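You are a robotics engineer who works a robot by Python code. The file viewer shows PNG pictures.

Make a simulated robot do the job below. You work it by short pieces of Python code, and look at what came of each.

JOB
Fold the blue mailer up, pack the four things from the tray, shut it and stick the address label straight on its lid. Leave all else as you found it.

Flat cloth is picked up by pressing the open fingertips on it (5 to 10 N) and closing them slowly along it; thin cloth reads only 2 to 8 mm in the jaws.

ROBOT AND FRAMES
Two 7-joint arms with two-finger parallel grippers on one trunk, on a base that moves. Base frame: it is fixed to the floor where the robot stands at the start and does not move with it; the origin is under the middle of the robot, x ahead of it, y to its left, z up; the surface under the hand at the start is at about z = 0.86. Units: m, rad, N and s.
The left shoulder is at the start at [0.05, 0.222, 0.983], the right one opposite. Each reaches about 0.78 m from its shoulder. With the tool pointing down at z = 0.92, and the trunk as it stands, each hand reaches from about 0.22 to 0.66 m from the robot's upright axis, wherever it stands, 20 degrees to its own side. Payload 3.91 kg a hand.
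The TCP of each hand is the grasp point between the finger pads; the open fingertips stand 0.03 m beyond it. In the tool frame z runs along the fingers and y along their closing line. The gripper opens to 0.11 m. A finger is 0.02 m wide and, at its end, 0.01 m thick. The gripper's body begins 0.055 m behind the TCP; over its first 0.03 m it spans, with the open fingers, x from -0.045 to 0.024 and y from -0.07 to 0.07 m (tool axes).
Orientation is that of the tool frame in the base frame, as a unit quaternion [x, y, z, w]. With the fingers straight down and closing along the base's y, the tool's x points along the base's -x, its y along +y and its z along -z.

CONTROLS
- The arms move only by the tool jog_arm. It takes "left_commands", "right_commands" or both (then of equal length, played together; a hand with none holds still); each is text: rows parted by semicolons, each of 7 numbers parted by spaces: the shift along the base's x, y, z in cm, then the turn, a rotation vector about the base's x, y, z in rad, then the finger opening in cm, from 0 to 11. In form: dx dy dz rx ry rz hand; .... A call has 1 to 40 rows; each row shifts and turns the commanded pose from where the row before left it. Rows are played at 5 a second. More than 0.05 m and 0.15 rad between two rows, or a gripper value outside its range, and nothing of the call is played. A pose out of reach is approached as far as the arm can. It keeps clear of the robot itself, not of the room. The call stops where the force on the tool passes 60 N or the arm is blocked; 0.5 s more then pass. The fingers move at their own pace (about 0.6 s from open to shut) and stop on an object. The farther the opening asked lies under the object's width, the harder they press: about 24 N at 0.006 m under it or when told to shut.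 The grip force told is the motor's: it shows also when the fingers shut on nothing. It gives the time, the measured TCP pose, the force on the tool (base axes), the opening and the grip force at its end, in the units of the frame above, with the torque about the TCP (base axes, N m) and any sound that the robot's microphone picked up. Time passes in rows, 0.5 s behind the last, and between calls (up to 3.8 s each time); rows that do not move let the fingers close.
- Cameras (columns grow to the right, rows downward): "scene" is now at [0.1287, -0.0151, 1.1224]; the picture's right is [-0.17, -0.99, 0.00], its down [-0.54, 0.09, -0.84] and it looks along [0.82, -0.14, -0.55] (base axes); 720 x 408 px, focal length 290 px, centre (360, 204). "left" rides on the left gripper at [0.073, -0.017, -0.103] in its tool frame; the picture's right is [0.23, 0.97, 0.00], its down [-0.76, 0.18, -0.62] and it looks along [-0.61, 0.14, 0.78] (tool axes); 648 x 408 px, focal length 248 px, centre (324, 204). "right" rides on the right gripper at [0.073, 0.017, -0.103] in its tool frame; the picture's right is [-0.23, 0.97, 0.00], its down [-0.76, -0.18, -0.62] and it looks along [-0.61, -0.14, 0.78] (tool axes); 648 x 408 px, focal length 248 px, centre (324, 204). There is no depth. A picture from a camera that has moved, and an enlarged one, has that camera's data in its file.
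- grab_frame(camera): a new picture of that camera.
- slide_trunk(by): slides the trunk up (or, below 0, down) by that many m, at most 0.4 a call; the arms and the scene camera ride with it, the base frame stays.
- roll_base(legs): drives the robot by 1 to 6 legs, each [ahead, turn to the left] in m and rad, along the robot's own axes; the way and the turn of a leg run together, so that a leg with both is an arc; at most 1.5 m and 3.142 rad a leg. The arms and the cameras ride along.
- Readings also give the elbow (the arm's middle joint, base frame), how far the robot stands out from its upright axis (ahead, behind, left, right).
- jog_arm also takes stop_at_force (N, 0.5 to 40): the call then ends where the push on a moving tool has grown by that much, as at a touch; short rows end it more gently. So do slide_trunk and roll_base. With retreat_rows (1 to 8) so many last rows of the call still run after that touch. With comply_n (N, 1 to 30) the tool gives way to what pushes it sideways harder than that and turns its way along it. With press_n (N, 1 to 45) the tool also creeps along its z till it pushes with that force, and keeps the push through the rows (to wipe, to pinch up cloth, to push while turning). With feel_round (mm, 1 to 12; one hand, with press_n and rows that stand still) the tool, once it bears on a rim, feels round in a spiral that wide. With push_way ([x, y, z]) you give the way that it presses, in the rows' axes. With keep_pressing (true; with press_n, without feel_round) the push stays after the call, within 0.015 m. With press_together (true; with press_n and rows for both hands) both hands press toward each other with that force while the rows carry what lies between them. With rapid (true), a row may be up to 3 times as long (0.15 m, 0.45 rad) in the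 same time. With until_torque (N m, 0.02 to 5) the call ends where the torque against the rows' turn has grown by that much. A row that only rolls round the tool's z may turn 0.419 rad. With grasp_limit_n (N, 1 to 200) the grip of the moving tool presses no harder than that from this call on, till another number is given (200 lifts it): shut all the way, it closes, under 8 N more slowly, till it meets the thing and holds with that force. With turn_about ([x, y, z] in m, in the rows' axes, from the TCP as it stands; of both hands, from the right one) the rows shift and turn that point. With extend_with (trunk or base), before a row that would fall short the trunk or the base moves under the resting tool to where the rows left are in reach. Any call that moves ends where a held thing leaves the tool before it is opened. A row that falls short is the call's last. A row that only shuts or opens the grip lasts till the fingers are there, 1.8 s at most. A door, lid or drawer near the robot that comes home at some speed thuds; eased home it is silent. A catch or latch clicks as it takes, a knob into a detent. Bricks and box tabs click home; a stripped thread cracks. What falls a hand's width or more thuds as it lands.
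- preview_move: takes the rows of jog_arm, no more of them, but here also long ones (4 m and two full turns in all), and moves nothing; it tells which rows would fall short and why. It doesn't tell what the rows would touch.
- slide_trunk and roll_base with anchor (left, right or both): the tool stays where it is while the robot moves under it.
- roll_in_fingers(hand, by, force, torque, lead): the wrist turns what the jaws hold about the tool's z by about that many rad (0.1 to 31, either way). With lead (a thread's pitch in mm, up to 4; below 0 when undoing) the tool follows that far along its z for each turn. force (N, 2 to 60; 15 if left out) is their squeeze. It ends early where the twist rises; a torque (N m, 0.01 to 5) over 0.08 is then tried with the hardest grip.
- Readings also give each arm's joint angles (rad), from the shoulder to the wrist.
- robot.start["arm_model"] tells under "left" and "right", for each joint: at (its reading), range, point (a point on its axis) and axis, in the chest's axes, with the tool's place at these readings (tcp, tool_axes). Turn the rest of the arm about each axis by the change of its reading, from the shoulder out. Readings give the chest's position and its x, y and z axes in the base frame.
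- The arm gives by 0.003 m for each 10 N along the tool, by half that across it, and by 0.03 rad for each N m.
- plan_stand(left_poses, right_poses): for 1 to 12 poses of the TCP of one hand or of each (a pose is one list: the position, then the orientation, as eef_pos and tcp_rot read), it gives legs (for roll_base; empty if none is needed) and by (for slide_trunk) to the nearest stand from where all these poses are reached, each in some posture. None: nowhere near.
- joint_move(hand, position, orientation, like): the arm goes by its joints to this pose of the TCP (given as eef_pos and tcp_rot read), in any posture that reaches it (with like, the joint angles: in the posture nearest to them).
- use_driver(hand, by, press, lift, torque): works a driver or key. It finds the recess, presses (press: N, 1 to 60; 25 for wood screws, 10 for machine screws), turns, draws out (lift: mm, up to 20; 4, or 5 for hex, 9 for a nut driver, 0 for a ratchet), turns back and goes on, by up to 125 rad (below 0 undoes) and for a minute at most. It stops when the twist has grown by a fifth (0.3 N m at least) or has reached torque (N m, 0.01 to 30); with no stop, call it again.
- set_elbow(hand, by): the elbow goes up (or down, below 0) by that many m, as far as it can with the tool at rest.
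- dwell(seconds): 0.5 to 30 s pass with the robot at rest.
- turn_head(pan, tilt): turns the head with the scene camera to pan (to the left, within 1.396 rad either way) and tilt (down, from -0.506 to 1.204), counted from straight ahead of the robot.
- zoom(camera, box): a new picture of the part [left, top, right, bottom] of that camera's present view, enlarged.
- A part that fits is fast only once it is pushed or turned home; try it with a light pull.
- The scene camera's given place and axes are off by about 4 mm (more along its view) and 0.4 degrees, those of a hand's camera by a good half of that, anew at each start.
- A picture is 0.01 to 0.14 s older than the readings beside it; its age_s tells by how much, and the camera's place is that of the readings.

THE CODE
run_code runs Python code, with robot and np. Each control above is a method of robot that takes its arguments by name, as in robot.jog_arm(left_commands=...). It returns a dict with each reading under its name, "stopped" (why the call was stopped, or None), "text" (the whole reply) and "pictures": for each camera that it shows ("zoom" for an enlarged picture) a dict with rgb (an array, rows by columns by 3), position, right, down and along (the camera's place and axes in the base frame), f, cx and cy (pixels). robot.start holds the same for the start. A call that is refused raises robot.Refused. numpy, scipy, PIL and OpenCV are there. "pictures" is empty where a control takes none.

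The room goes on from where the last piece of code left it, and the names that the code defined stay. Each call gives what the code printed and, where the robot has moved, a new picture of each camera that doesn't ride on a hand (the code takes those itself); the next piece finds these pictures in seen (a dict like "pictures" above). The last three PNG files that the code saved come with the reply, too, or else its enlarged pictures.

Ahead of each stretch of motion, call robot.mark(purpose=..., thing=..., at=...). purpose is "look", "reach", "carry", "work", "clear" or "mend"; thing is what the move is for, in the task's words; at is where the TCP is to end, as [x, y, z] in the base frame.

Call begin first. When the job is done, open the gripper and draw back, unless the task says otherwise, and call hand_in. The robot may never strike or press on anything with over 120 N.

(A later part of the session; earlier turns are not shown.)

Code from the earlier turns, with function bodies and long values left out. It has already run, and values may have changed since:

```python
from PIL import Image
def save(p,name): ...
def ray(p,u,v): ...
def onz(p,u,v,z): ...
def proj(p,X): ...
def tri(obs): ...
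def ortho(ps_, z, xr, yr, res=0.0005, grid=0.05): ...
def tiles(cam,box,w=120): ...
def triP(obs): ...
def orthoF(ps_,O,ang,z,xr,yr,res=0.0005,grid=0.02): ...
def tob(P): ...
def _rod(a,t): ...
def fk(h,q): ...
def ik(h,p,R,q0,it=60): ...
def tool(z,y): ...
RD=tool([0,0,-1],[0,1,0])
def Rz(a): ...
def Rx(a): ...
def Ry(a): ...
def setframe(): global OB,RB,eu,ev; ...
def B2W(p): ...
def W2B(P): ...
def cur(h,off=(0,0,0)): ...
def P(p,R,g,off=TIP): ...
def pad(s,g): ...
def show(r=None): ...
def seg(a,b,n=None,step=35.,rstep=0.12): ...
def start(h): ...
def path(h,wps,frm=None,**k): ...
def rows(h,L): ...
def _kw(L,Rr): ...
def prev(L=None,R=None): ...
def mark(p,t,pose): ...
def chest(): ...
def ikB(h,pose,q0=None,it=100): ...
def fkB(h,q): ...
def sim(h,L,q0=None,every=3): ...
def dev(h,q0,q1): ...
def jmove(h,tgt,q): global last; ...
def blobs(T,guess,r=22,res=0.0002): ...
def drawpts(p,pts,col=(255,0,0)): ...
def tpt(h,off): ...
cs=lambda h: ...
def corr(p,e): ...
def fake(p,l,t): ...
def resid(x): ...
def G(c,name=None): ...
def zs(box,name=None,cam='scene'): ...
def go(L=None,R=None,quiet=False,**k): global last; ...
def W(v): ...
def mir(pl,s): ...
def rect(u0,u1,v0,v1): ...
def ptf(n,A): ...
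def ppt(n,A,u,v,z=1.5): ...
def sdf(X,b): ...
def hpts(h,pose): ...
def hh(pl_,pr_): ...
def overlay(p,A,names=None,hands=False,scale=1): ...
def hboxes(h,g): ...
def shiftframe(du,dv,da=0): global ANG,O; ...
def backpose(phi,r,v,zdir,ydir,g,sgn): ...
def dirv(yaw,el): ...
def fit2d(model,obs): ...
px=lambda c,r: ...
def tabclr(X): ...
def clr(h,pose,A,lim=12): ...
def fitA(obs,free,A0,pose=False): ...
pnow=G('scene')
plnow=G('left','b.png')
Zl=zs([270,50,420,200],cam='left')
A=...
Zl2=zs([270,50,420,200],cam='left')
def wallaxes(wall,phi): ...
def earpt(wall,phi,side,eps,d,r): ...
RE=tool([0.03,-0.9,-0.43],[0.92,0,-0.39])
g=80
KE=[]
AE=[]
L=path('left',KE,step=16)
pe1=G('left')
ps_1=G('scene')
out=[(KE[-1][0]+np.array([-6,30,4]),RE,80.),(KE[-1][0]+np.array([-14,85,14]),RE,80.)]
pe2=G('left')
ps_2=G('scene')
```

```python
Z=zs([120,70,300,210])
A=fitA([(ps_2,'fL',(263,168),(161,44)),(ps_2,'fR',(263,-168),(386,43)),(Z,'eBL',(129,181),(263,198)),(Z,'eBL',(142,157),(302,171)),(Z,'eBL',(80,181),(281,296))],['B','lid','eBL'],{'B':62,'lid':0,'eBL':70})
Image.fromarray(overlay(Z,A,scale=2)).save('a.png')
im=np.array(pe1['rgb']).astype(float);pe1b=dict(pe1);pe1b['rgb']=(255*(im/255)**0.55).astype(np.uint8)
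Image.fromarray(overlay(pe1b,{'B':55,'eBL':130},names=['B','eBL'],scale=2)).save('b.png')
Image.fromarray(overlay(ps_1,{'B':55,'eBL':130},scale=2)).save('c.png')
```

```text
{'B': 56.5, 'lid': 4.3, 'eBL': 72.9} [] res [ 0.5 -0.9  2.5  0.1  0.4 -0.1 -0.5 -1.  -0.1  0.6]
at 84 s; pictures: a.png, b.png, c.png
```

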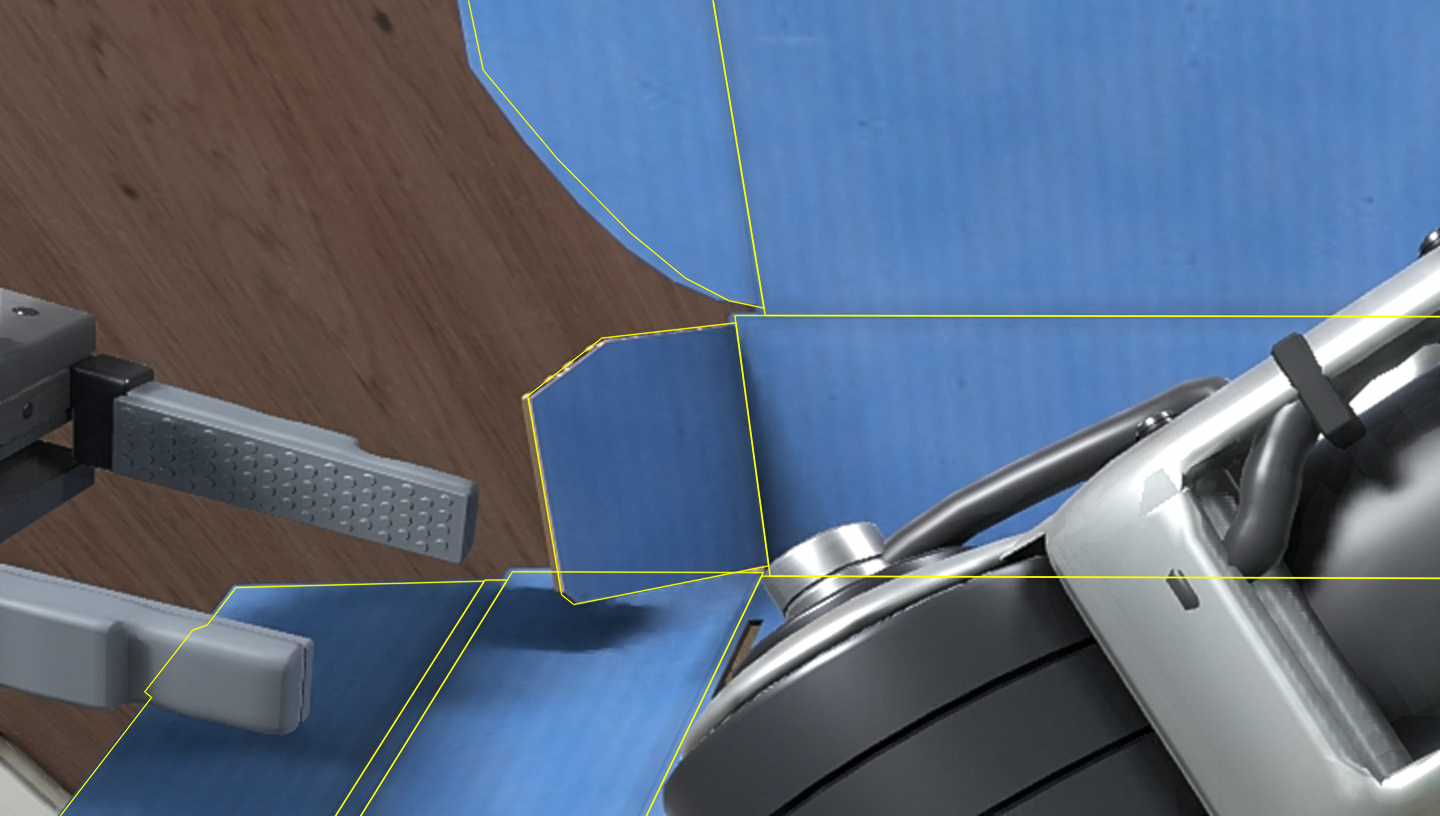

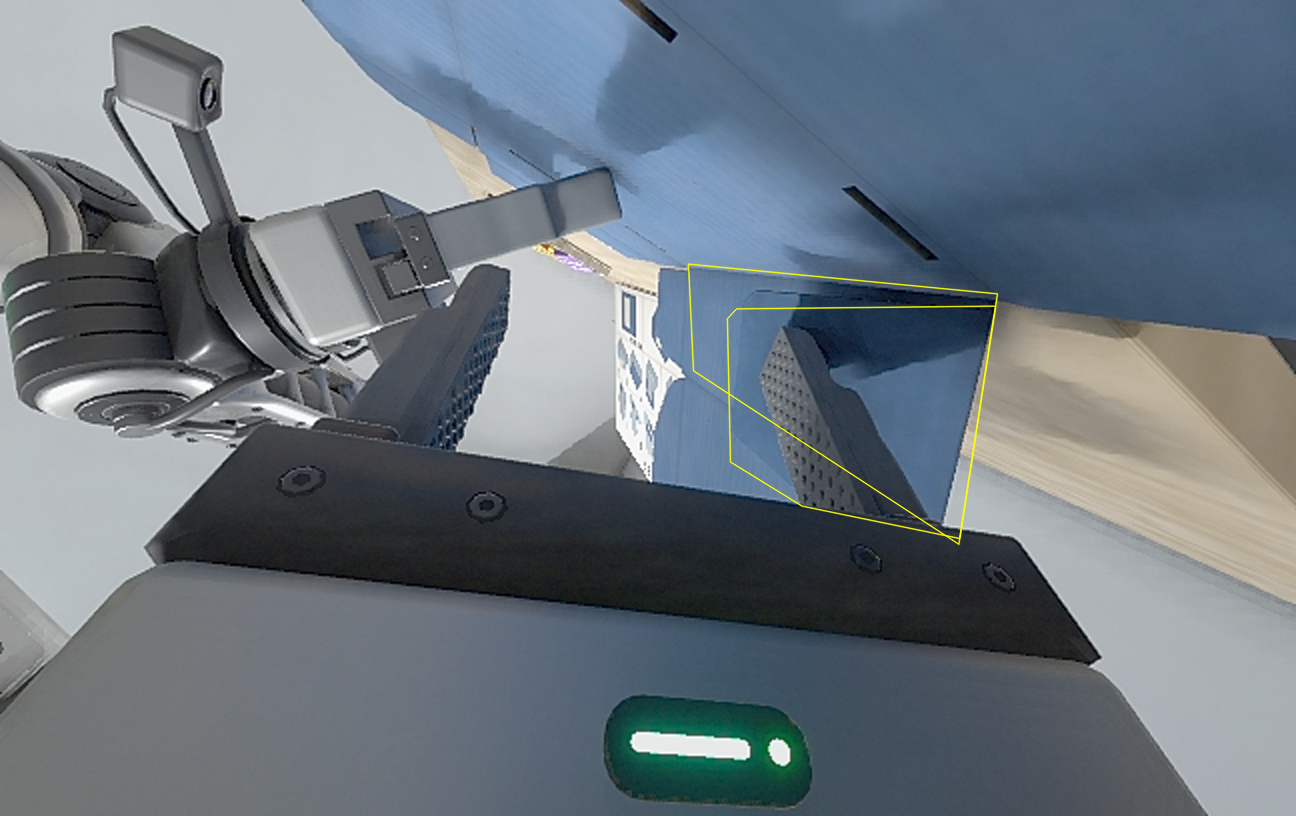

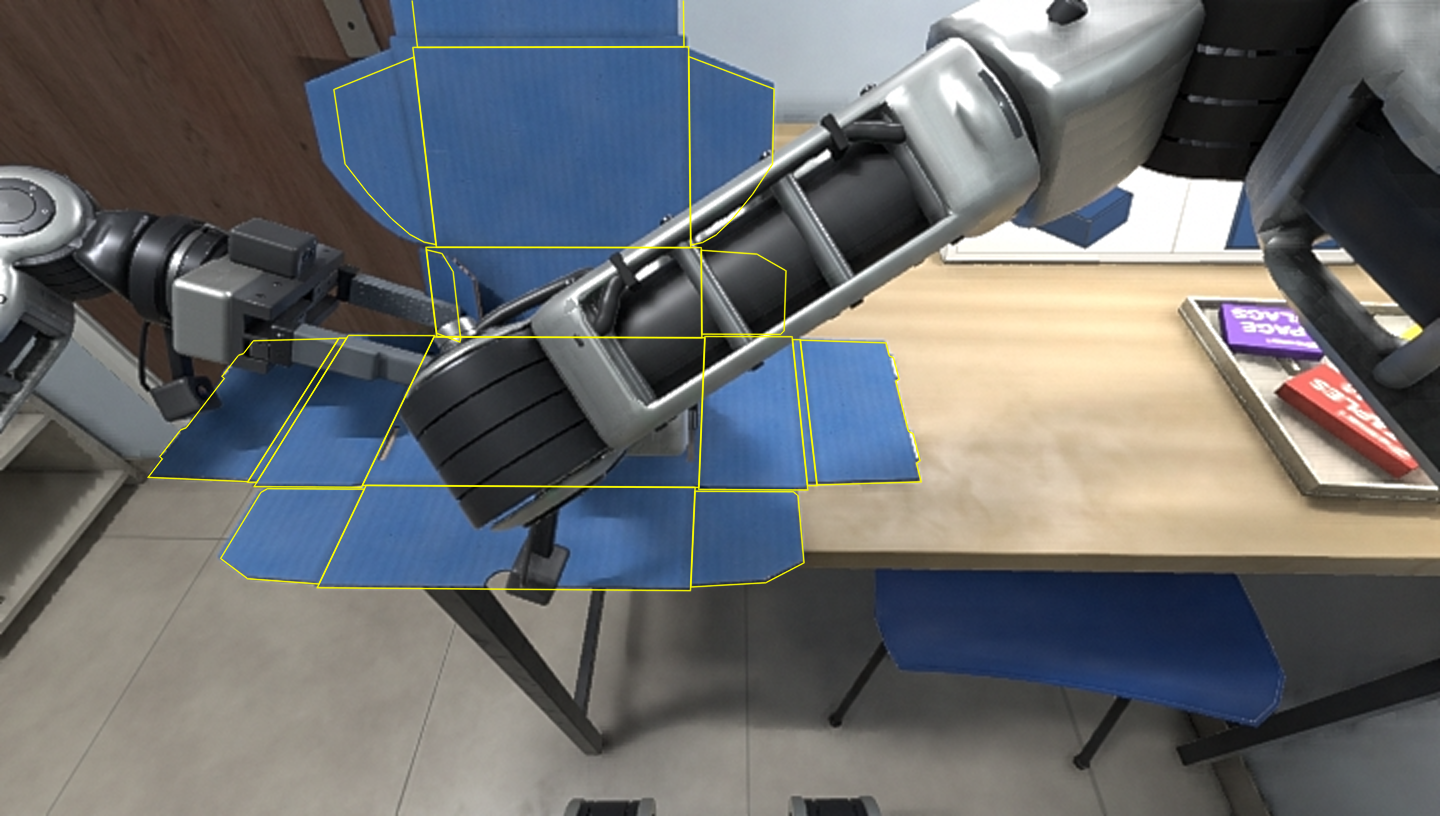

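```python
A={'B':58,'lid':2,'eBL':73}
def touch(R,g,X,push,finger=0):
    ys={0:(-g/2-9.3,g/2+9.3),1:(g/2,g/2+9.3),-1:(-g/2-9.3,-g/2)}[finger]
    C=np.array([(x,y,30) for x in(-9.5,9.5) for y in ys]);d=(C@R.T)@push
    w=np.exp((d-d.max())/3.0);c=(C*w[:,None]).sum(0)/w.sum()
    po=P(X,R,g,c);return (po[0]-push*(d.max()-(R@c)@push),R,float(g))
def wallkey(wall,phi,r,v,R,g=0,finger=0):
    h,rad,n=wallaxes(wall,phi);return touch(R,g,h+rad*r+np.array([0,v,0])-1.5*n,n,finger)
KF=[];PH=[-7,8,20,35,50,65,80,95,110,125,138,150,160,168]
for phi in PH:
    e=np.interp(phi,[10,45,65,90,125,168],[0,8,17,27,38,50]);yaw=np.interp(phi,[0,90,168],[-76,-78,-86])
    R=tool(dirv(yaw,e),[1,0,0]);KF.append(wallkey('F',phi,61,88,R))
hold=P([25,-50,10],RD,90)
for phi,k in zip(PH,KF):print(phi,np.round(k[0]),clr('left',k,dict(A,F=max(phi,0))),hh(k,hold),[x for x in clr('right',hold,dict(A,F=max(phi,0))) if 'base' not in x and 'table' not in x])
a=start('left')
w1=P([-110,175,55],tool(dirv(-82,18),[1,0,-0.1]),25);w2=P([-168,135,12],tool(dirv(-76,4),[1,0,0]),0);w3=(KF[0][0]+[-22,12,0],KF[0][1],0.)
La=path('left',[w1,w2,w3,KF[0]],step=28)
for w in La:print(np.round(w[0]),clr('left',w,A))
a=start('right');Rr=path('right',[((a[0]+[6,0,18],a[1],90.),{'n':2}),P([22,-51,16],Ry(-8)@RD,90),hold],step=20,rstep=0.1)
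print([clr('right',w,A,lim=5) for w in Rr])
prev(L=La,R=Rr);prev(L=La+KF[1:]) if False else None
```

```text
-7 [-138.  118.  -18.] ['f+/F 8', 'f-/F 8', 'f+/eFL 7', 'f-/eFL 7', 'body/eFL -5', 'xbox/eFL 3', 'f+/table 2', 'f-/table 12'] (162, 'f+', 'f+') ['f-/oR 11']
8 [-145.  116.   -2.] ['f+/F -0', 'f-/F 1', 'f+/eFL -1', 'f-/eFL 2', 'body/eFL -5', 'xbox/eFL 11', 'f+/table 9'] (167, 'f+', 'f+') ['f-/oR 11']
20 [-146.  116.   12.] ['f+/F -0', 'f-/F 3', 'f+/eFL -2', 'f-/eFL 5', 'body/eFL -5', 'f+/table 10'] (165, 'f+', 'f+') ['f-/oR 11']
35 [-140.  116.   28.] ['f+/F -0', 'f-/F 5', 'f+/eFL -2', 'f-/eFL 8', 'body/eFL -5'] (154, 'f+', 'cam') ['f-/oR 11']
50 [-130.  116.   43.] ['f+/F -1', 'f-/F 7', 'f+/eFL -3', 'f-/eFL 9', 'body/eFL -4'] (143, 'f+', 'cam') ['f-/oR 11']
65 [-117.  117.   56.] ['f+/F -1', 'f-/F 8', 'f+/eFL -2', 'f-/eFL 11', 'body/eFL 1'] (133, 'f+', 'cam') ['f-/oR 11']
80 [-102.  115.   68.] ['f+/F -0', 'f-/F 9', 'f+/eFL -0', 'body/eFL 11'] (122, 'f+', 'body') ['f-/oR 11']
95 [-85. 111.  78.] ['f+/F -0', 'f-/F 9', 'f+/eFL 1'] (106, 'f+', 'body') ['f-/oR 11']
110 [-69. 108.  81.] ['f+/F 0', 'f-/F 9', 'f+/eFL 7'] (94, 'f+', 'body') ['f-/oR 11']
125 [-53. 105.  77.] ['f+/F 0', 'f-/F 7', 'f+/eFL 11'] (84, 'f+', 'body') ['f-/oR 11']
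138 [-42. 104.  70.] ['f+/F -0', 'f-/F 6'] (77, 'f+', 'f+') ['f-/oR 11']
150 [-33. 102.  61.] ['f+/F -0', 'f-/F 4'] (72, 'f+', 'f+') ['f-/oR 11']
160 [-26. 101.  53.] ['f+/F 0', 'f-/F 3'] (69, 'f+', 'f+') ['f-/oR 11']
168 [-21. 100.  45.] ['f+/F 0', 'f-/F 1'] (69, 'f+', 'f+') ['f-/oR 11']
[-25. 183.  76.] []
[-47. 188.  73.] []
[-69. 193.  70.] []
[-92. 198.  67.] []
[-114.  203.   64.] []
[-129.  193.   52.] []
[-145.  184.   39.] []
[-160.  174.   27.] ['f+/eFL 10']
[-175.  164.   14.] []
[-168.  147.   -2.] ['f+/F 8', 'f+/eFL 6']
[-160.  130.  -18.] ['f+/F 8', 'f-/F 10', 'f+/eFL 8', 'body/eFL 12']
[-138.  118.  -18.] ['f+/F 8', 'f-/F 8', 'f+/eFL 7', 'f-/eFL 7', 'body/eFL -5', 'xbox/eFL 3', 'f+/table 2', 'f-/table 12']
[['f+/base 2', 'f-/base 2', 'f-/oR 4', 'f+/table 4', 'f-/table 4'], [], [], [], [], [], [], [], [], []]
preview(12): every row is in reach
at 84 s; pictures: scene
```

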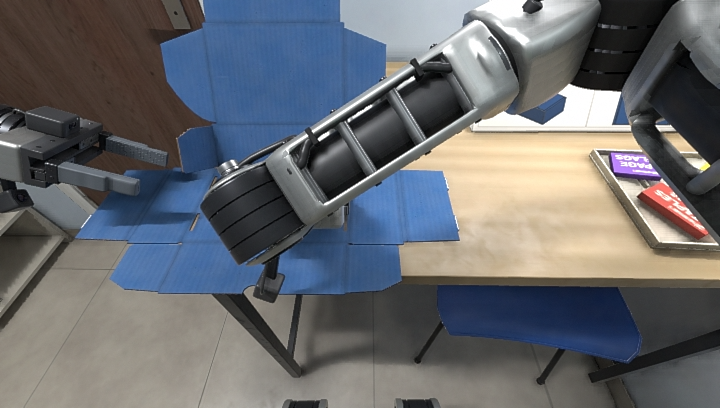

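```python
KF=[]
for phi in PH:
    e=np.interp(phi,[10,45,65,90,125,168],[0,8,17,27,38,50]);yaw=np.interp(phi,[0,90,168],[-68,-74,-86])
    R=tool(dirv(yaw,e),[1,0,0]);KF.append(wallkey('F',phi,np.interp(phi,[0,30,60],[67,63,60]),np.interp(phi,[60,100],[99,90]),R))
for phi,k in zip(PH,KF):print(phi,np.round(k[0]),clr('left',k,dict(A,F=max(phi,0))))
w1=P([-110,180,55],tool(dirv(-80,18),[1,0,-0.1]),25);w2=P([-176,140,12],tool(dirv(-70,4),[1,0,0]),0);w3=(KF[0][0]+[-26,12,-2],KF[0][1],0.)
La=path('left',[w1,w2,w3,KF[0]],step=28)
for w in La[5:]:print(np.round(w[0]),clr('left',w,A))
Lf=path('left',KF[1:],frm=KF[0],step=13);print(len(Lf))
prev(L=La+Lf,R=Rr);sim('left',La+Lf,every=6)
```

```text
-7 [-149.  128.  -18.] ['f+/F 8', 'f-/F 8', 'f+/eFL 7', 'f-/eFL 8', 'f+/table 9']
8 [-154.  126.   -1.] ['f+/F -0', 'f-/F 1', 'f+/eFL -0', 'f-/eFL 4', 'body/eFL 12']
20 [-153.  125.   13.] ['f+/F -0', 'f-/F 3', 'f+/eFL -0', 'f-/eFL 7', 'body/eFL 11']
35 [-145.  125.   29.] ['f+/F -0', 'f-/F 5', 'f+/eFL -0', 'f-/eFL 8', 'body/eFL 10']
50 [-133.  126.   43.] ['f+/F -0', 'f-/F 7', 'f+/eFL -0', 'f-/eFL 9', 'body/eFL 10']
65 [-119.  125.   55.] ['f+/F -0', 'f-/F 9', 'f+/eFL 1', 'f-/eFL 11', 'body/eFL 10']
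80 [-104.  121.   67.] ['f+/F -0', 'f-/F 9', 'f+/eFL 2']
95 [-87. 114.  77.] ['f+/F -0', 'f-/F 9', 'f+/eFL 3']
110 [-70. 109.  80.] ['f+/F -0', 'f-/F 8', 'f+/eFL 7']
125 [-55. 107.  76.] ['f+/F 1', 'f-/F 7', 'f+/eFL 10']
138 [-43. 105.  69.] ['f+/F 1', 'f-/F 6']
150 [-34. 104.  61.] ['f+/F 1', 'f-/F 4']
160 [-27. 103.  52.] ['f+/F 1', 'f-/F 3']
168 [-22. 102.  45.] ['f+/F 1', 'f-/F 3']
[-133.  198.   52.] []
[-151.  188.   39.] []
[-168.  178.   27.] ['f+/eFL 11']
[-186.  168.   14.] []
[-180.  154.   -3.] []
[-175.  140.  -20.] []
[-162.  134.  -19.] ['f+/F 9', 'f-/F 10', 'f+/eFL 9']
[-149.  128.  -18.] ['f+/F 8', 'f-/F 8', 'f+/eFL 7', 'f-/eFL 8', 'f+/table 9']
23
preview(36): every row is in reach
0 [ 0.21  1.12 -0.02  1.65  2.26 -1.55 -1.02] err 0.0000 elbow [-319.  356.   97.]
6 [-0.59  0.71  0.72  1.98  2.28 -1.57 -1.37] err 0.0000 elbow [-474.  289.   31.]
12 [-0.57  0.42  0.52  1.99  2.17 -1.46 -1.53] err 0.0000 elbow [-494.  215.  -14.]
18 [-0.57  0.52  0.6   2.15  2.16 -1.42 -1.37] err 0.0000 elbow [-487.  244.    0.]
24 [-0.39  0.85  0.54  2.21  2.04 -1.34 -1.13] err 0.0000 elbow [-422.  317.   39.]
30 [ 0.1   1.18  0.04  2.1   2.   -1.29 -1.01] err 0.0000 elbow [-336.  365.  111.]
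35 [ 0.52  1.06 -0.37  1.96  1.79 -1.49 -0.94] err 0.0000 elbow [-275.  347.   99.]
at 84 s; pictures: scene
```

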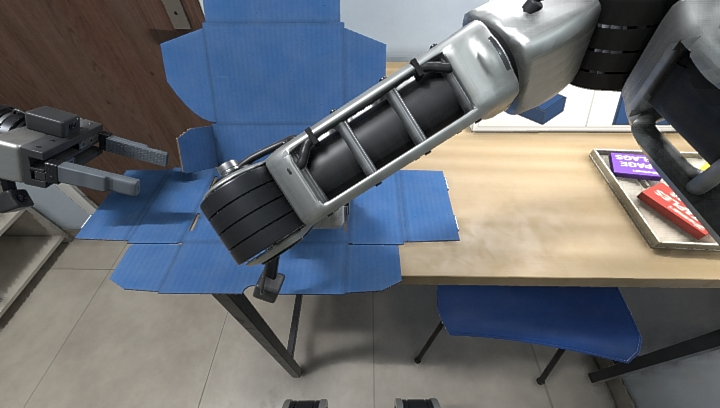

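```python
a=start('right');hold=P([25,-50,11],RD,90)
Rr=path('right',[((a[0]+[6,0,20],a[1],90.),{'n':2}),P([22,-51,18],Ry(-8)@RD,90),hold],step=20,rstep=0.1)
mark('reach','front wall of the mailer',KF[0])
go(L=La,R=Rr)
mark('work','hold the mailer down',P([25,-50,3],RD,90))
go(R=[start('right')]*7,press_n=30,push_way=[0,0,-1],keep_pressing=True)
Image.fromarray(overlay(zs([60,100,480,330]),A,scale=2)).save('a.png');G('left','b.png')
```

```text
left tip [-137.6  100.3  -19.5] z [ 0.37 -0.93  0.01] y [0.93 0.37 0.01] g 0.0 F [ 0.   0.3 -0.1] gf 18.9 q [-0.56  0.38  0.54  1.99  2.15 -1.5  -1.52]
right tip [ 20.  -50.9   5.5] z [-0. -0. -1.] y [-0.  1. -0.] g 89.3 F [0.3 0.4 0.7] gf 0.1 q [ 1.63 -0.   -1.62  1.36  1.64 -1.53  1.37]
stopped: None ['time: 87.8', "left joints allow a turn about the tool's z of: [1.571, -5.061]", "right joints allow a turn about the tool's z of: [1.571, -4.363]"]
left tip [-138.1  100.4  -18.5] z [ 0.37 -0.93  0.01] y [0.93 0.37 0.01] g 0.0 F [1.3 0.2 1. ] gf 19.0 q [-0.56  0.38  0.54  1.99  2.15 -1.5  -1.52]
right tip [ 21.4 -49.9   4. ] z [ 0.  0. -1.] y [-0.  1.  0.] g 89.0 F [-1.8 -4.1 27.3] gf 0.0 q [ 1.62 -0.   -1.63  1.36  1.63 -1.53  1.37]
stopped: None ['time: 89.5', "right joints allow a turn about the tool's z of: [1.571, -4.363]"]
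at 90 s; pictures: scene, a.png, b.png
```

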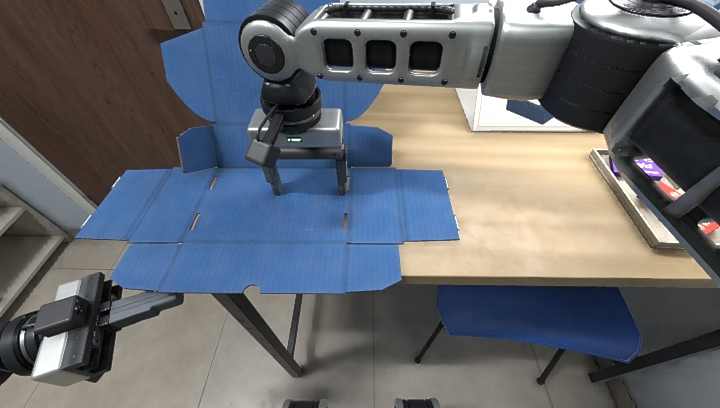

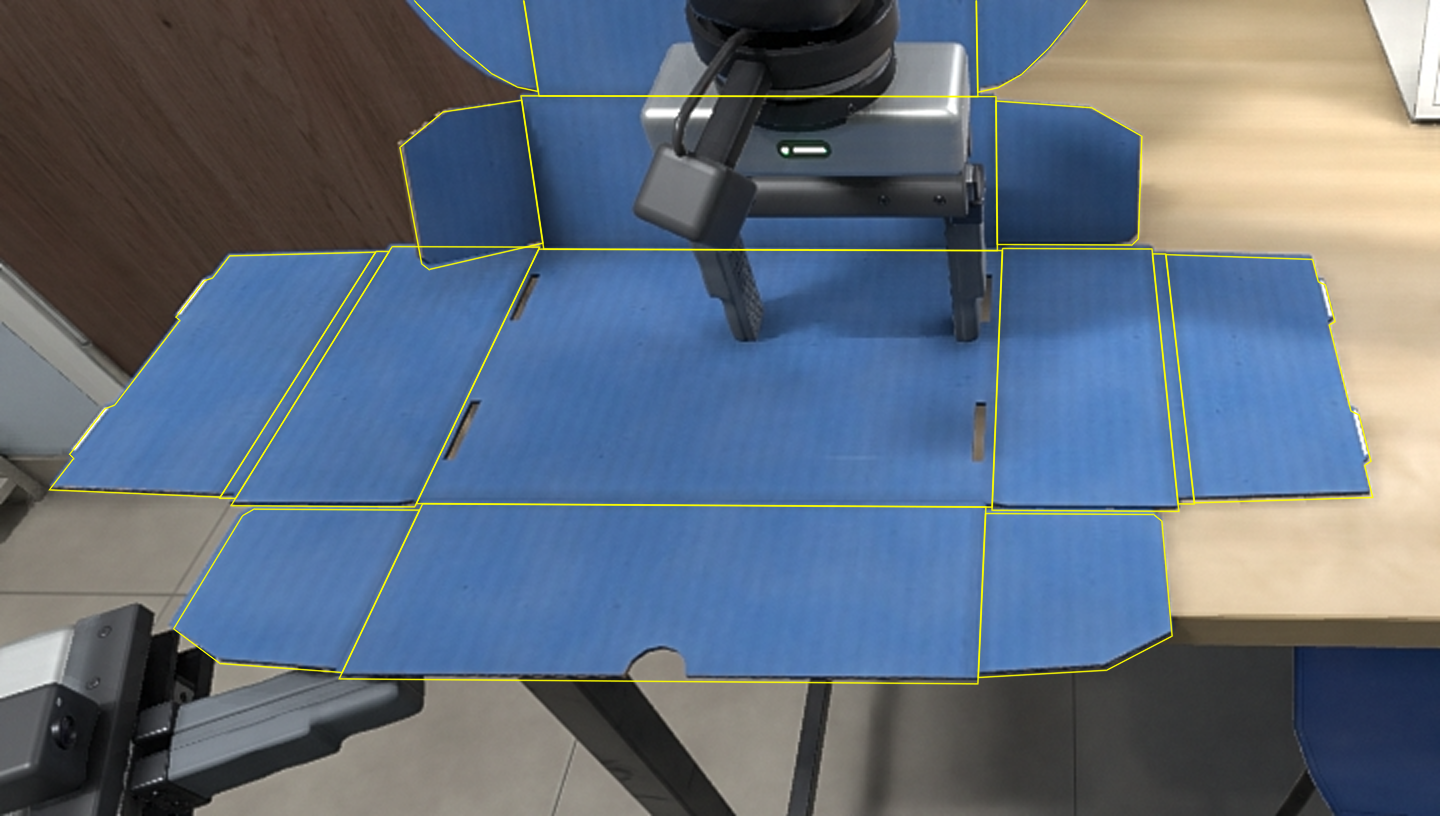

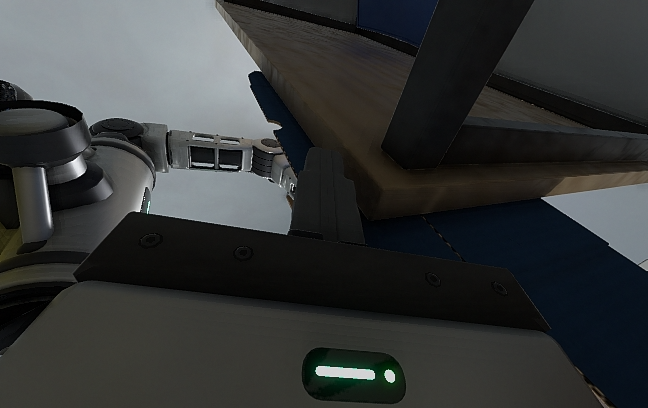

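```python
mark('work','fold up the front wall',KF[-1])
i=PH.index(138)
go(L=path('left',KF[1:i+1],step=13))
Lb=path('left',KF[i+1:],step=5)
go(L=Lb+[Lb[-1]]*3,stop_at_force=12)
Image.fromarray(overlay(zs([60,100,480,330]),dict(A,F=168),scale=2)).save('a.png')
```

```text
left tip [-43.1  83.1  51.1] z [ 0.1  -0.74 -0.66] y [1.   0.07 0.07] g 0.0 F [-4.4  1.2  0.4] gf 19.0 q [ 0.25  1.13 -0.09  2.06  1.92 -1.39 -0.97]
right tip [ 21.5 -49.9   4. ] z [ 0.  0. -1.] y [-0.  1.  0.] g 89.0 F [-1.4 -2.9 28.7] gf 0.1 q [ 1.62 -0.   -1.63  1.36  1.63 -1.53  1.37]
stopped: None ['time: 93.9', "left joints allow a turn about the tool's z of: [2.094, -4.014]"]
left tip [-36.5  83.   45.5] z [ 0.07 -0.71 -0.71] y [1.   0.04 0.05] g 0.0 F [-5.3 -0.3  5. ] gf 18.8 q [ 0.37  1.1  -0.19  2.03  1.88 -1.46 -0.95]
right tip [ 21.6 -49.9   4. ] z [ 0.  0. -1.] y [-0.  1.  0.] g 89.0 F [ 0.2 -3.6 29. ] gf 0.2 q [ 1.62 -0.   -1.63  1.35  1.63 -1.52  1.37]
stopped: stopped in row 5 (left hand): the force on the tool changed by as much as was asked; the commanded pose now lies on the row's line, as far along as the tool got ['time: 95.4', "left joints allow a turn about the tool's z of: [2.094, -4.014]", "stopped in row 5 (left hand): the force on the tool changed by as much as was asked; the commanded pose now lies on the row's line, as far along as the tool got"]
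at 95 s; pictures: scene, a.png
```

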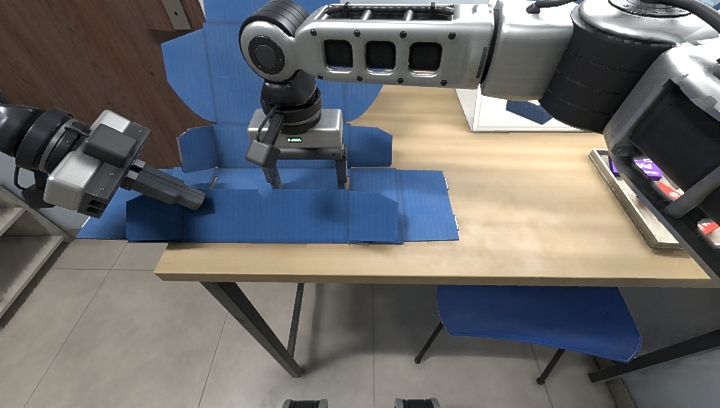

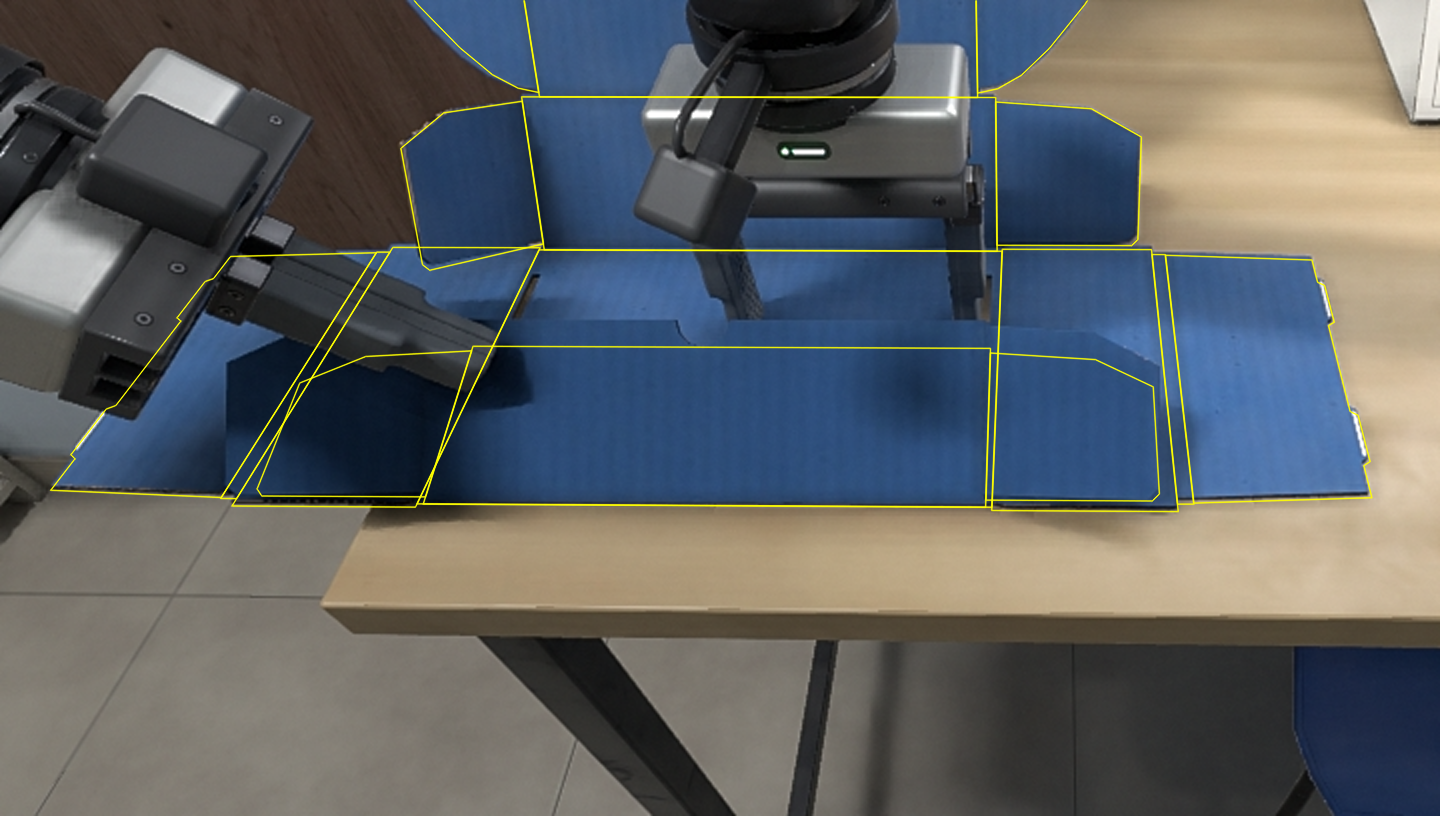

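```python
last=robot.dwell(seconds=6);show()
Z=zs([60,100,480,330]);fitA([(Z,'eFL',(-128,181),(113.5,181)),(Z,'F',(-146.3,-12),(365,160))],['F'],dict(A,F=145))
R=tool(dirv(-80,26),[1,0,0])
kb=[KF[PH.index(p)] for p in(125,110,95)]+[wallkey('F',76,55,108,R),wallkey('F',52,45,150,R)]
print([clr('left',k,dict(A,F=75)) for k in kb[-2:]])
mark('reach','front left ear',kb[-1])
go(L=path('left',kb,step=16))
Z=zs([60,100,480,330]);Image.fromarray(overlay(Z,dict(A,F=75),scale=2)).save('a.png')
```

```text
left tip [-36.7  83.1  45.5] z [ 0.07 -0.7  -0.71] y [1.   0.05 0.05] g 0.0 F [-2.5 -0.2  5.4] gf 18.8 q [ 0.37  1.1  -0.19  2.03  1.88 -1.45 -0.95]
right tip [ 21.6 -49.9   4. ] z [ 0.  0. -1.] y [-0.  1.  0.] g 89.0 F [-0.8 -2.4 28.4] gf 0.0 q [ 1.62 -0.   -1.63  1.35  1.63 -1.52  1.37]
stopped: None ['time: 101.4']
{'B': 58, 'lid': 2, 'eBL': 73, 'F': 129.4} [] res [ 2.2  3.  -2.2  2. ]
[['f+/F -1', 'f-/F 8', 'f+/eFL -4', 'f-/eFL 8'], []]
left tip [-110.1  154.7   24.5] z [ 0.16 -0.88 -0.45] y [0.99 0.15 0.07] g 0.0 F [-0.4  0.1  0.6] gf 18.8 q [-0.43  0.89  0.6   2.01  2.1  -1.56 -1.31]
right tip [ 21.7 -49.9   4. ] z [ 0.  0. -1.] y [-0.  1.  0.] g 89.0 F [-0.8 -3.8 29.1] gf 0.0 q [ 1.62 -0.   -1.62  1.35  1.63 -1.53  1.37]
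stopped: None ['time: 104.8', "left joints allow a turn about the tool's z of: [1.745, -4.538]"]
at 105 s; pictures: scene, a.png
```

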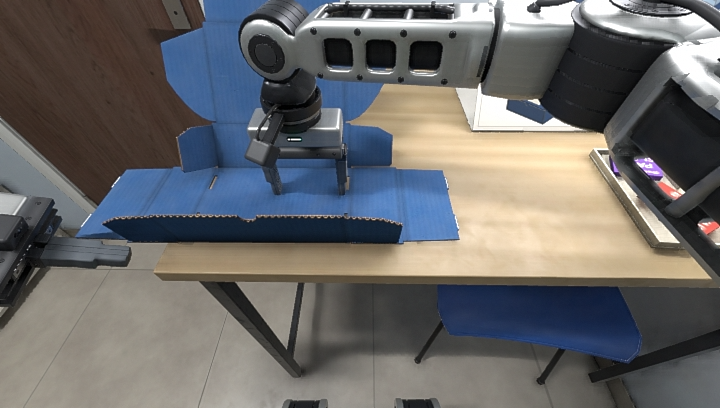

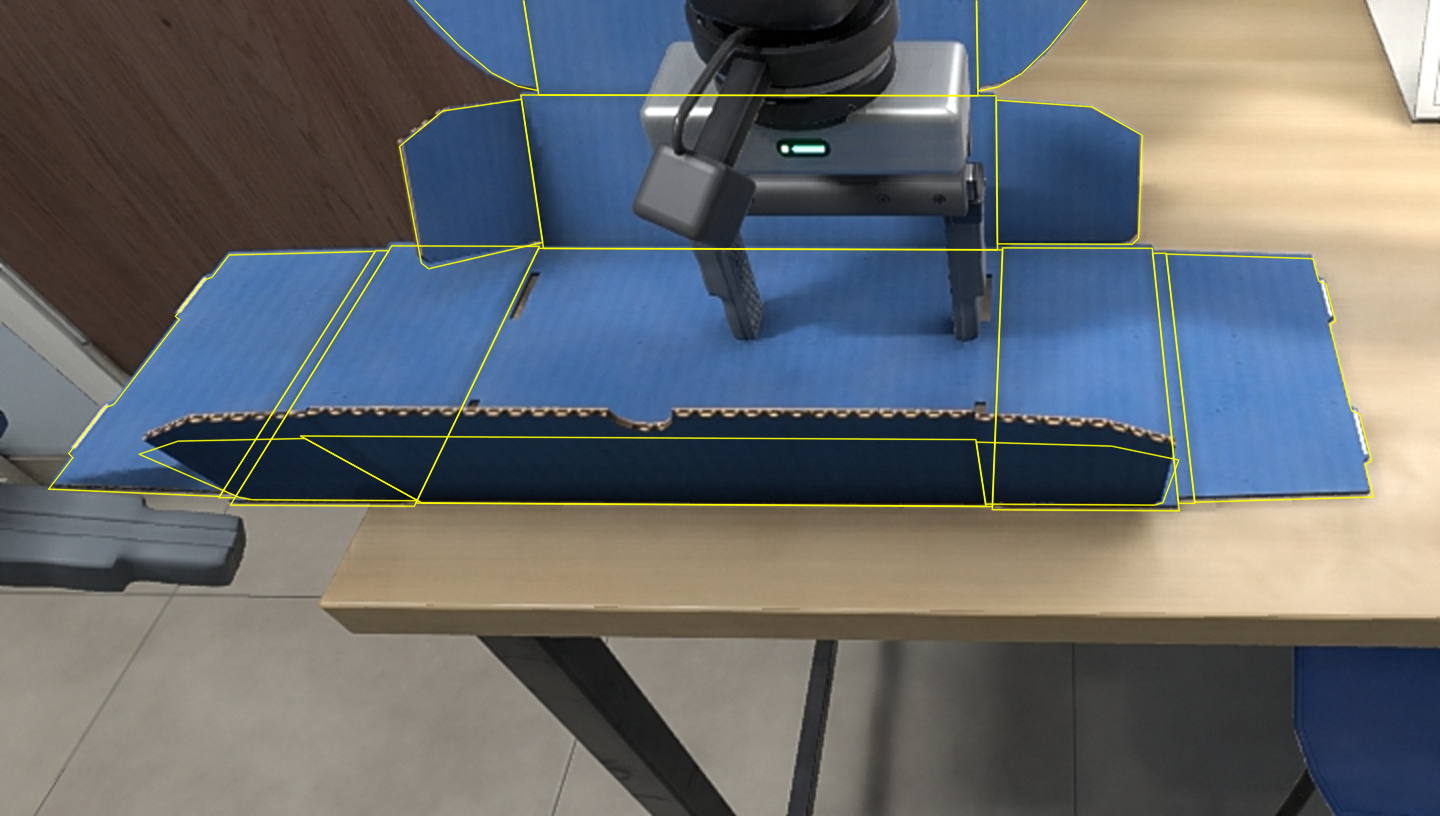

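```python
A=fitA([(Z,'eFL',(-128,181),(73,219)),(Z,'F',(-146.3,-12),(337,206)),(Z,'F',(-146.3,12),(304,205.5)),(Z,'eFR',(-128,-181),(586,220))],['F'],dict(A,F=80))
RE2=tool([0.05,-0.9,-0.43],[1,0,0.0])
KE2=[];AE2=[]
for eps in (-14,0,15,30,45,60,75,90,105,120,132,143):
    phi=83+(6 if 5<eps<80 else 0 if eps<110 else -3)
    y=(9 if eps<90 else 0 if eps==90 else -9)
    KE2.append(P(earpt('F',phi,1,eps,53,30),RE2,0,(-10,y,30)));AE2.append(dict(A,F=phi,eFL=max(eps,0)))
    print(eps,clr('left',KE2[-1],AE2[-1]),hh(KE2[-1],cur('right')))
L=path('left',KE2,step=16);print(len(L));prev(L=L)
```

```text
{'B': 58, 'lid': 2, 'eBL': 73, 'F': 82.5} [] res [ 0.7 -0.7  1.4  0.2 -0.4  0.4  1.9  0.5]
-14 ['f+/eFL 12'] (183, 'f+', 'f+')
0 ['f+/eFL -1', 'f-/eFL 9', 'f+/oL 10'] (178, 'f+', 'f+')
15 ['f+/eFL -0', 'f-/eFL 9', 'f+/oL 11', 'f-/oL 10'] (169, 'f+', 'f+')
30 ['f+/eFL -0', 'f-/eFL 8', 'f+/oL 11', 'f-/oL 11'] (160, 'f+', 'f+')
45 ['f+/eFL -0', 'f-/eFL 6', 'f+/oL 11', 'f-/oL 11'] (148, 'f+', 'f+')
60 ['f+/eFL 0', 'f-/eFL 4', 'f+/oL 11', 'f-/oL 11'] (135, 'f+', 'f+')
75 ['f+/eFL 0', 'f-/eFL 2', 'f+/oL 11', 'f-/oL 11', 'cam/iL 7'] (121, 'f+', 'f+')
90 ['f+/eFL 0', 'f-/eFL -0', 'cam/iL -3'] (106, 'f+', 'f+')
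105 ['f+/eFL 3', 'f-/eFL 1', 'cam/iL -3'] (92, 'f+', 'f+')
120 ['f+/eFL 5', 'f-/eFL 1', 'cam/iL -3'] (81, 'f+', 'f+')
132 ['f+/eFL 6', 'f-/eFL 1', 'cam/iL -4'] (75, 'f+', 'f+')
143 ['f+/eFL 8', 'f-/eFL -0', 'cam/iL -4'] (72, 'f+', 'f+')
15
preview(15): every row is in reach
at 105 s; pictures: scene
```

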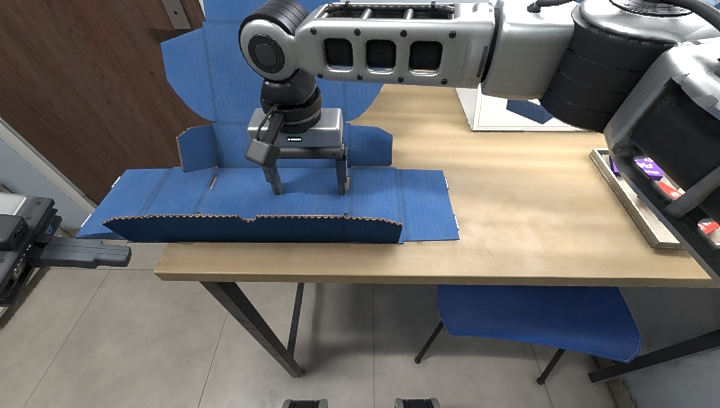

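```python
KE2=[];AE2=[]
for eps in (-14,0,15,30,45,60,75,90,105,120,132,141):
    phi=83+(6 if 5<eps<80 else 0 if eps<110 else -3)
    y=(9 if eps<90 else 0 if eps==90 else -9);R=tool(dirv(-86,np.interp(eps,[0,75],[26,38])),[1,0,0])
    KE2.append(P(earpt('F',phi,1,eps,53,29),R,0,(-10,y,30)));AE2.append(dict(A,F=phi,eFL=max(eps,0)))
print([[x for x in clr('left',k,a_,lim=8) if 'eFL' not in x] for k,a_ in zip(KE2,AE2)])
L=path('left',KE2,step=16)
mark('work','fold in the front left ear',KE2[-1])
go(L=L);last=robot.dwell(seconds=4);show()
Z1=zs([120,130,300,270])
k=KE2[-1];out=[(k[0]+np.array([6,30,2]),k[1],0.),(k[0]+np.array([20,72,22]),k[1],0.)]
mark('clear','front left ear',out[-1])
go(L=path('left',out,step=16))
Z2=zs([120,130,300,270])
Image.fromarray(np.vstack([overlay(Z1,AE2[-1]),overlay(Z2,dict(A,eFL=80))])).save('a.png')
```

```text
[[], [], [], [], [], [], [], [], [], [], [], []]
left tip [-34.3  79.5  26.1] z [ 0.06 -0.78 -0.63] y [1.   0.05 0.04] g 0.0 F [0.3 0.9 2.2] gf 18.7 q [ 0.26  1.05 -0.14  1.97  1.92 -1.41 -1.05]
right tip [ 21.7 -49.9   4. ] z [ 0.  0. -1.] y [-0.  1.  0.] g 89.0 F [-2.2 -3.2 28.7] gf 0.0 q [ 1.62 -0.   -1.63  1.35  1.63 -1.53  1.37]
stopped: None ['time: 108.3', "left joints allow a turn about the tool's z of: [1.92, -4.189]"]
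left tip [-34.2  79.3  25.9] z [ 0.06 -0.78 -0.62] y [1.   0.04 0.04] g 0.0 F [0.4 0.6 0.6] gf 19.4 q [ 0.26  1.05 -0.15  1.97  1.92 -1.41 -1.06]
right tip [ 21.7 -49.8   4. ] z [ 0.  0. -1.] y [-0.  1.  0.] g 89.0 F [-1.5 -2.8 29.5] gf 0.0 q [ 1.62 -0.   -1.63  1.35  1.63 -1.53  1.37]
stopped: None ['time: 112.3']
left tip [-14.8 152.5  48.9] z [ 0.06 -0.78 -0.62] y [1.   0.04 0.04] g 0.0 F [ 0.4 -0.2  0.5] gf 18.4 q [ 0.34  1.1  -0.09  1.74  2.02 -1.59 -1.2 ]
right tip [ 21.7 -49.8   4. ] z [ 0.  0. -1.] y [-0.  1.  0.] g 89.0 F [-0.5 -2.  28.3] gf 0.1 q [ 1.62 -0.   -1.63  1.35  1.63 -1.53  1.37]
stopped: None ['time: 113.9', "left joints allow a turn about the tool's z of: [1.92, -4.363]"]
at 114 s; pictures: scene, a.png
```

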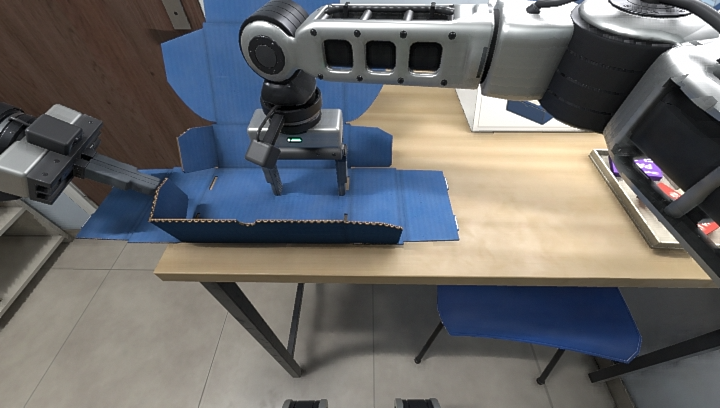

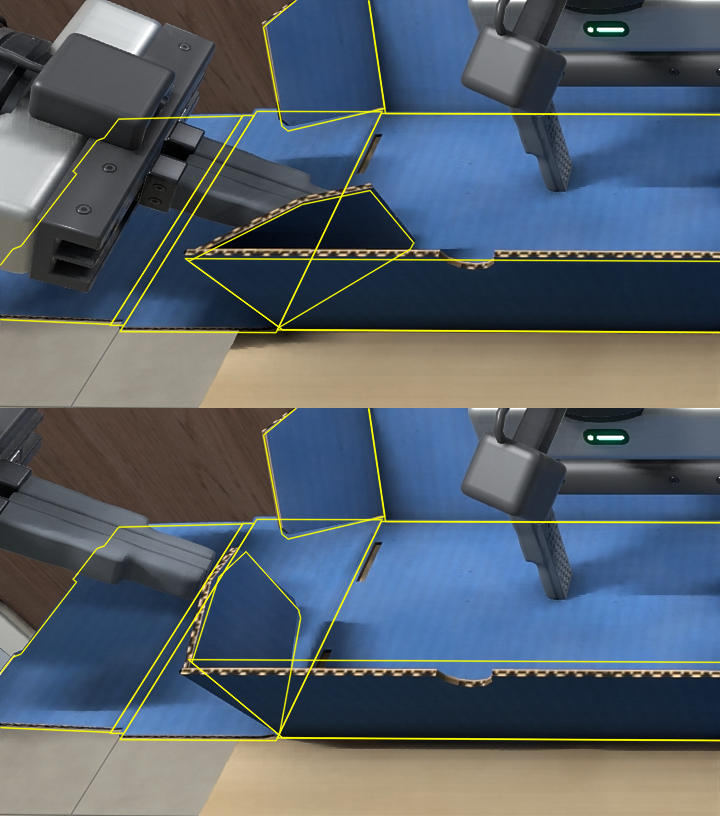

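```python
A=fitA([(Z2,'F',(-146.3,112),(183,263)),(Z2,'F',(-146.3,-12),(492,266)),(Z2,'eFL',(-128,181),(235,141)),(Z2,'eBL',(129,181),(263,25)),(Z2,'eBL',(142,157),(302,-1))],['F','eFL','B','eBL'],dict(A,eFL=79))
Image.fromarray(overlay(Z2,A,scale=2)).save('a.png')
def rotabout(po,X,Rm): return (X+Rm@(po[0]-X),Rm@po[1],po[2])
HB=np.array([74,0,1.5])
fin=P([13,112,3.0],Ry(-12)@RD,0,(10,0,30));print(np.round(fin[1],2),fin[0])
B1=86.5;B0=A['B']
g0=rotabout(fin,HB,Ry(B1-B0));print(np.round(g0[1][:,2],2))
go_=(g0[0]+[0,8,0],g0[1],46.);up_=(go_[0]-go_[1][:,2]*68,g0[1],46.)
a=start('left');m=seg(a,up_,2)[0];m=(m[0]+[-5,18,22],m[1],30.)
La=path('left',[m,up_,go_],step=24)
for w in La:print(np.round(w[0]),clr('left',w,A),hh(w,cur('right')))
Lr=[rotabout(fin,HB,Ry(B1-b)) for b in np.linspace(B0,B1,7)[1:]]
print(clr('left',Lr[-1],dict(A,B=B1,eBL=90)),hh(Lr[-1],cur('right')),clr('right',cur('right'),dict(A,B=B1,eBL=90),lim=20))
prev(L=La+[g0]+Lr);sim('left',La+Lr,every=4)
```

```text
{'B': 57.6, 'lid': 2, 'eBL': 73.1, 'F': 78.1, 'eFL': 79.7} [] res [-0.   0.5  2.1 -0.1  0.2  1.6  0.5  0.7 -0.8 -1.3]
[[-0.98  0.    0.21]
 [ 0.    1.    0.  ]
 [-0.21  0.   -0.98]] [ 16.54412528 112.          34.42354493]
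[-0.29  0.   -0.96]
[-14. 173.  75.] [] (135, 'f+', 'body')
[ -9. 172.  81.] [] (133, 'f-', 'body')
[ -5. 171.  87.] [] (130, 'f-', 'body')
[ -1. 169.  94.] [] (128, 'f-', 'body')
[  3. 168. 100.] [] (126, 'f-', 'body')
[  7. 167. 106.] [] (124, 'f-', 'body')
[ 12. 166. 112.] [] (122, 'f-', 'body')
[ 16. 165. 118.] [] (120, 'f-', 'body')
[ 21. 159. 119.] [] (114, 'f-', 'body')
[ 27. 154. 119.] [] (108, 'f-', 'body')
[ 32. 148. 120.] [] (102, 'f-', 'body')
[ 38. 142. 121.] [] (94, 'body', 'body')
[ 43. 137. 121.] [] (86, 'body', 'body')
[ 48. 131. 122.] [] (82, 'body', 'body')
[ 54. 126. 123.] [] (77, 'body', 'body')
[ 59. 120. 123.] [] (71, 'body', 'body')
[ 53. 120. 101.] ['f+/eBL 9'] (60, 'body', 'body')
[ 46. 120.  80.] ['f+/eBL 9'] (56, 'body', 'body')
[ 40. 120.  58.] ['f+/eBL 9'] (54, 'body', 'body')
['f+/base 0', 'f-/base 1', 'body/eFL 12', 'f+/eBL -2', 'f-/eBL -2', 'body/eBL 12', 'f+/oL 0', 'f-/oL 1', 'f+/table 3', 'f-/table 3'] (44, 'body', 'body') ['f+/base 1', 'f-/base 1', 'xbox/lid 11', 'wrist/lid 17', 'wrist/tuck 17', 'f-/oR 9', 'wrist/fR 20', 'f+/table 4', 'f-/table 4']
preview(26): every row is in reach
0 [ 0.39  1.12 -0.12  1.77  1.99 -1.57 -1.06] err 0.0000 elbow [-298.  359.  108.]
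4 [ 0.71  1.12 -0.35  1.83  1.79 -1.66 -0.47] err 0.0000 elbow [-264.  357.  131.]
8 [ 1.04  0.97 -0.57  1.77  1.61 -1.93  0.04] err 0.0000 elbow [-203.  332.  145.]
12 [ 1.4   0.84 -1.03  1.58  1.63 -2.01  0.46] err 0.0000 elbow [-155.  304.  196.]
16 [ 1.62  0.73 -1.45  1.4   1.78 -1.96  0.71] err 0.0000 elbow [-129.  278.  236.]
20 [ 1.53  0.86 -1.46  1.7   1.65 -1.74  0.83] err 0.0000 elbow [-156.  307.  216.]
24 [ 1.48  1.04 -1.47  2.05  1.37 -1.5   0.99] err 0.0000 elbow [-199.  340.  209.]
at 114 s; pictures: scene, a.png
```

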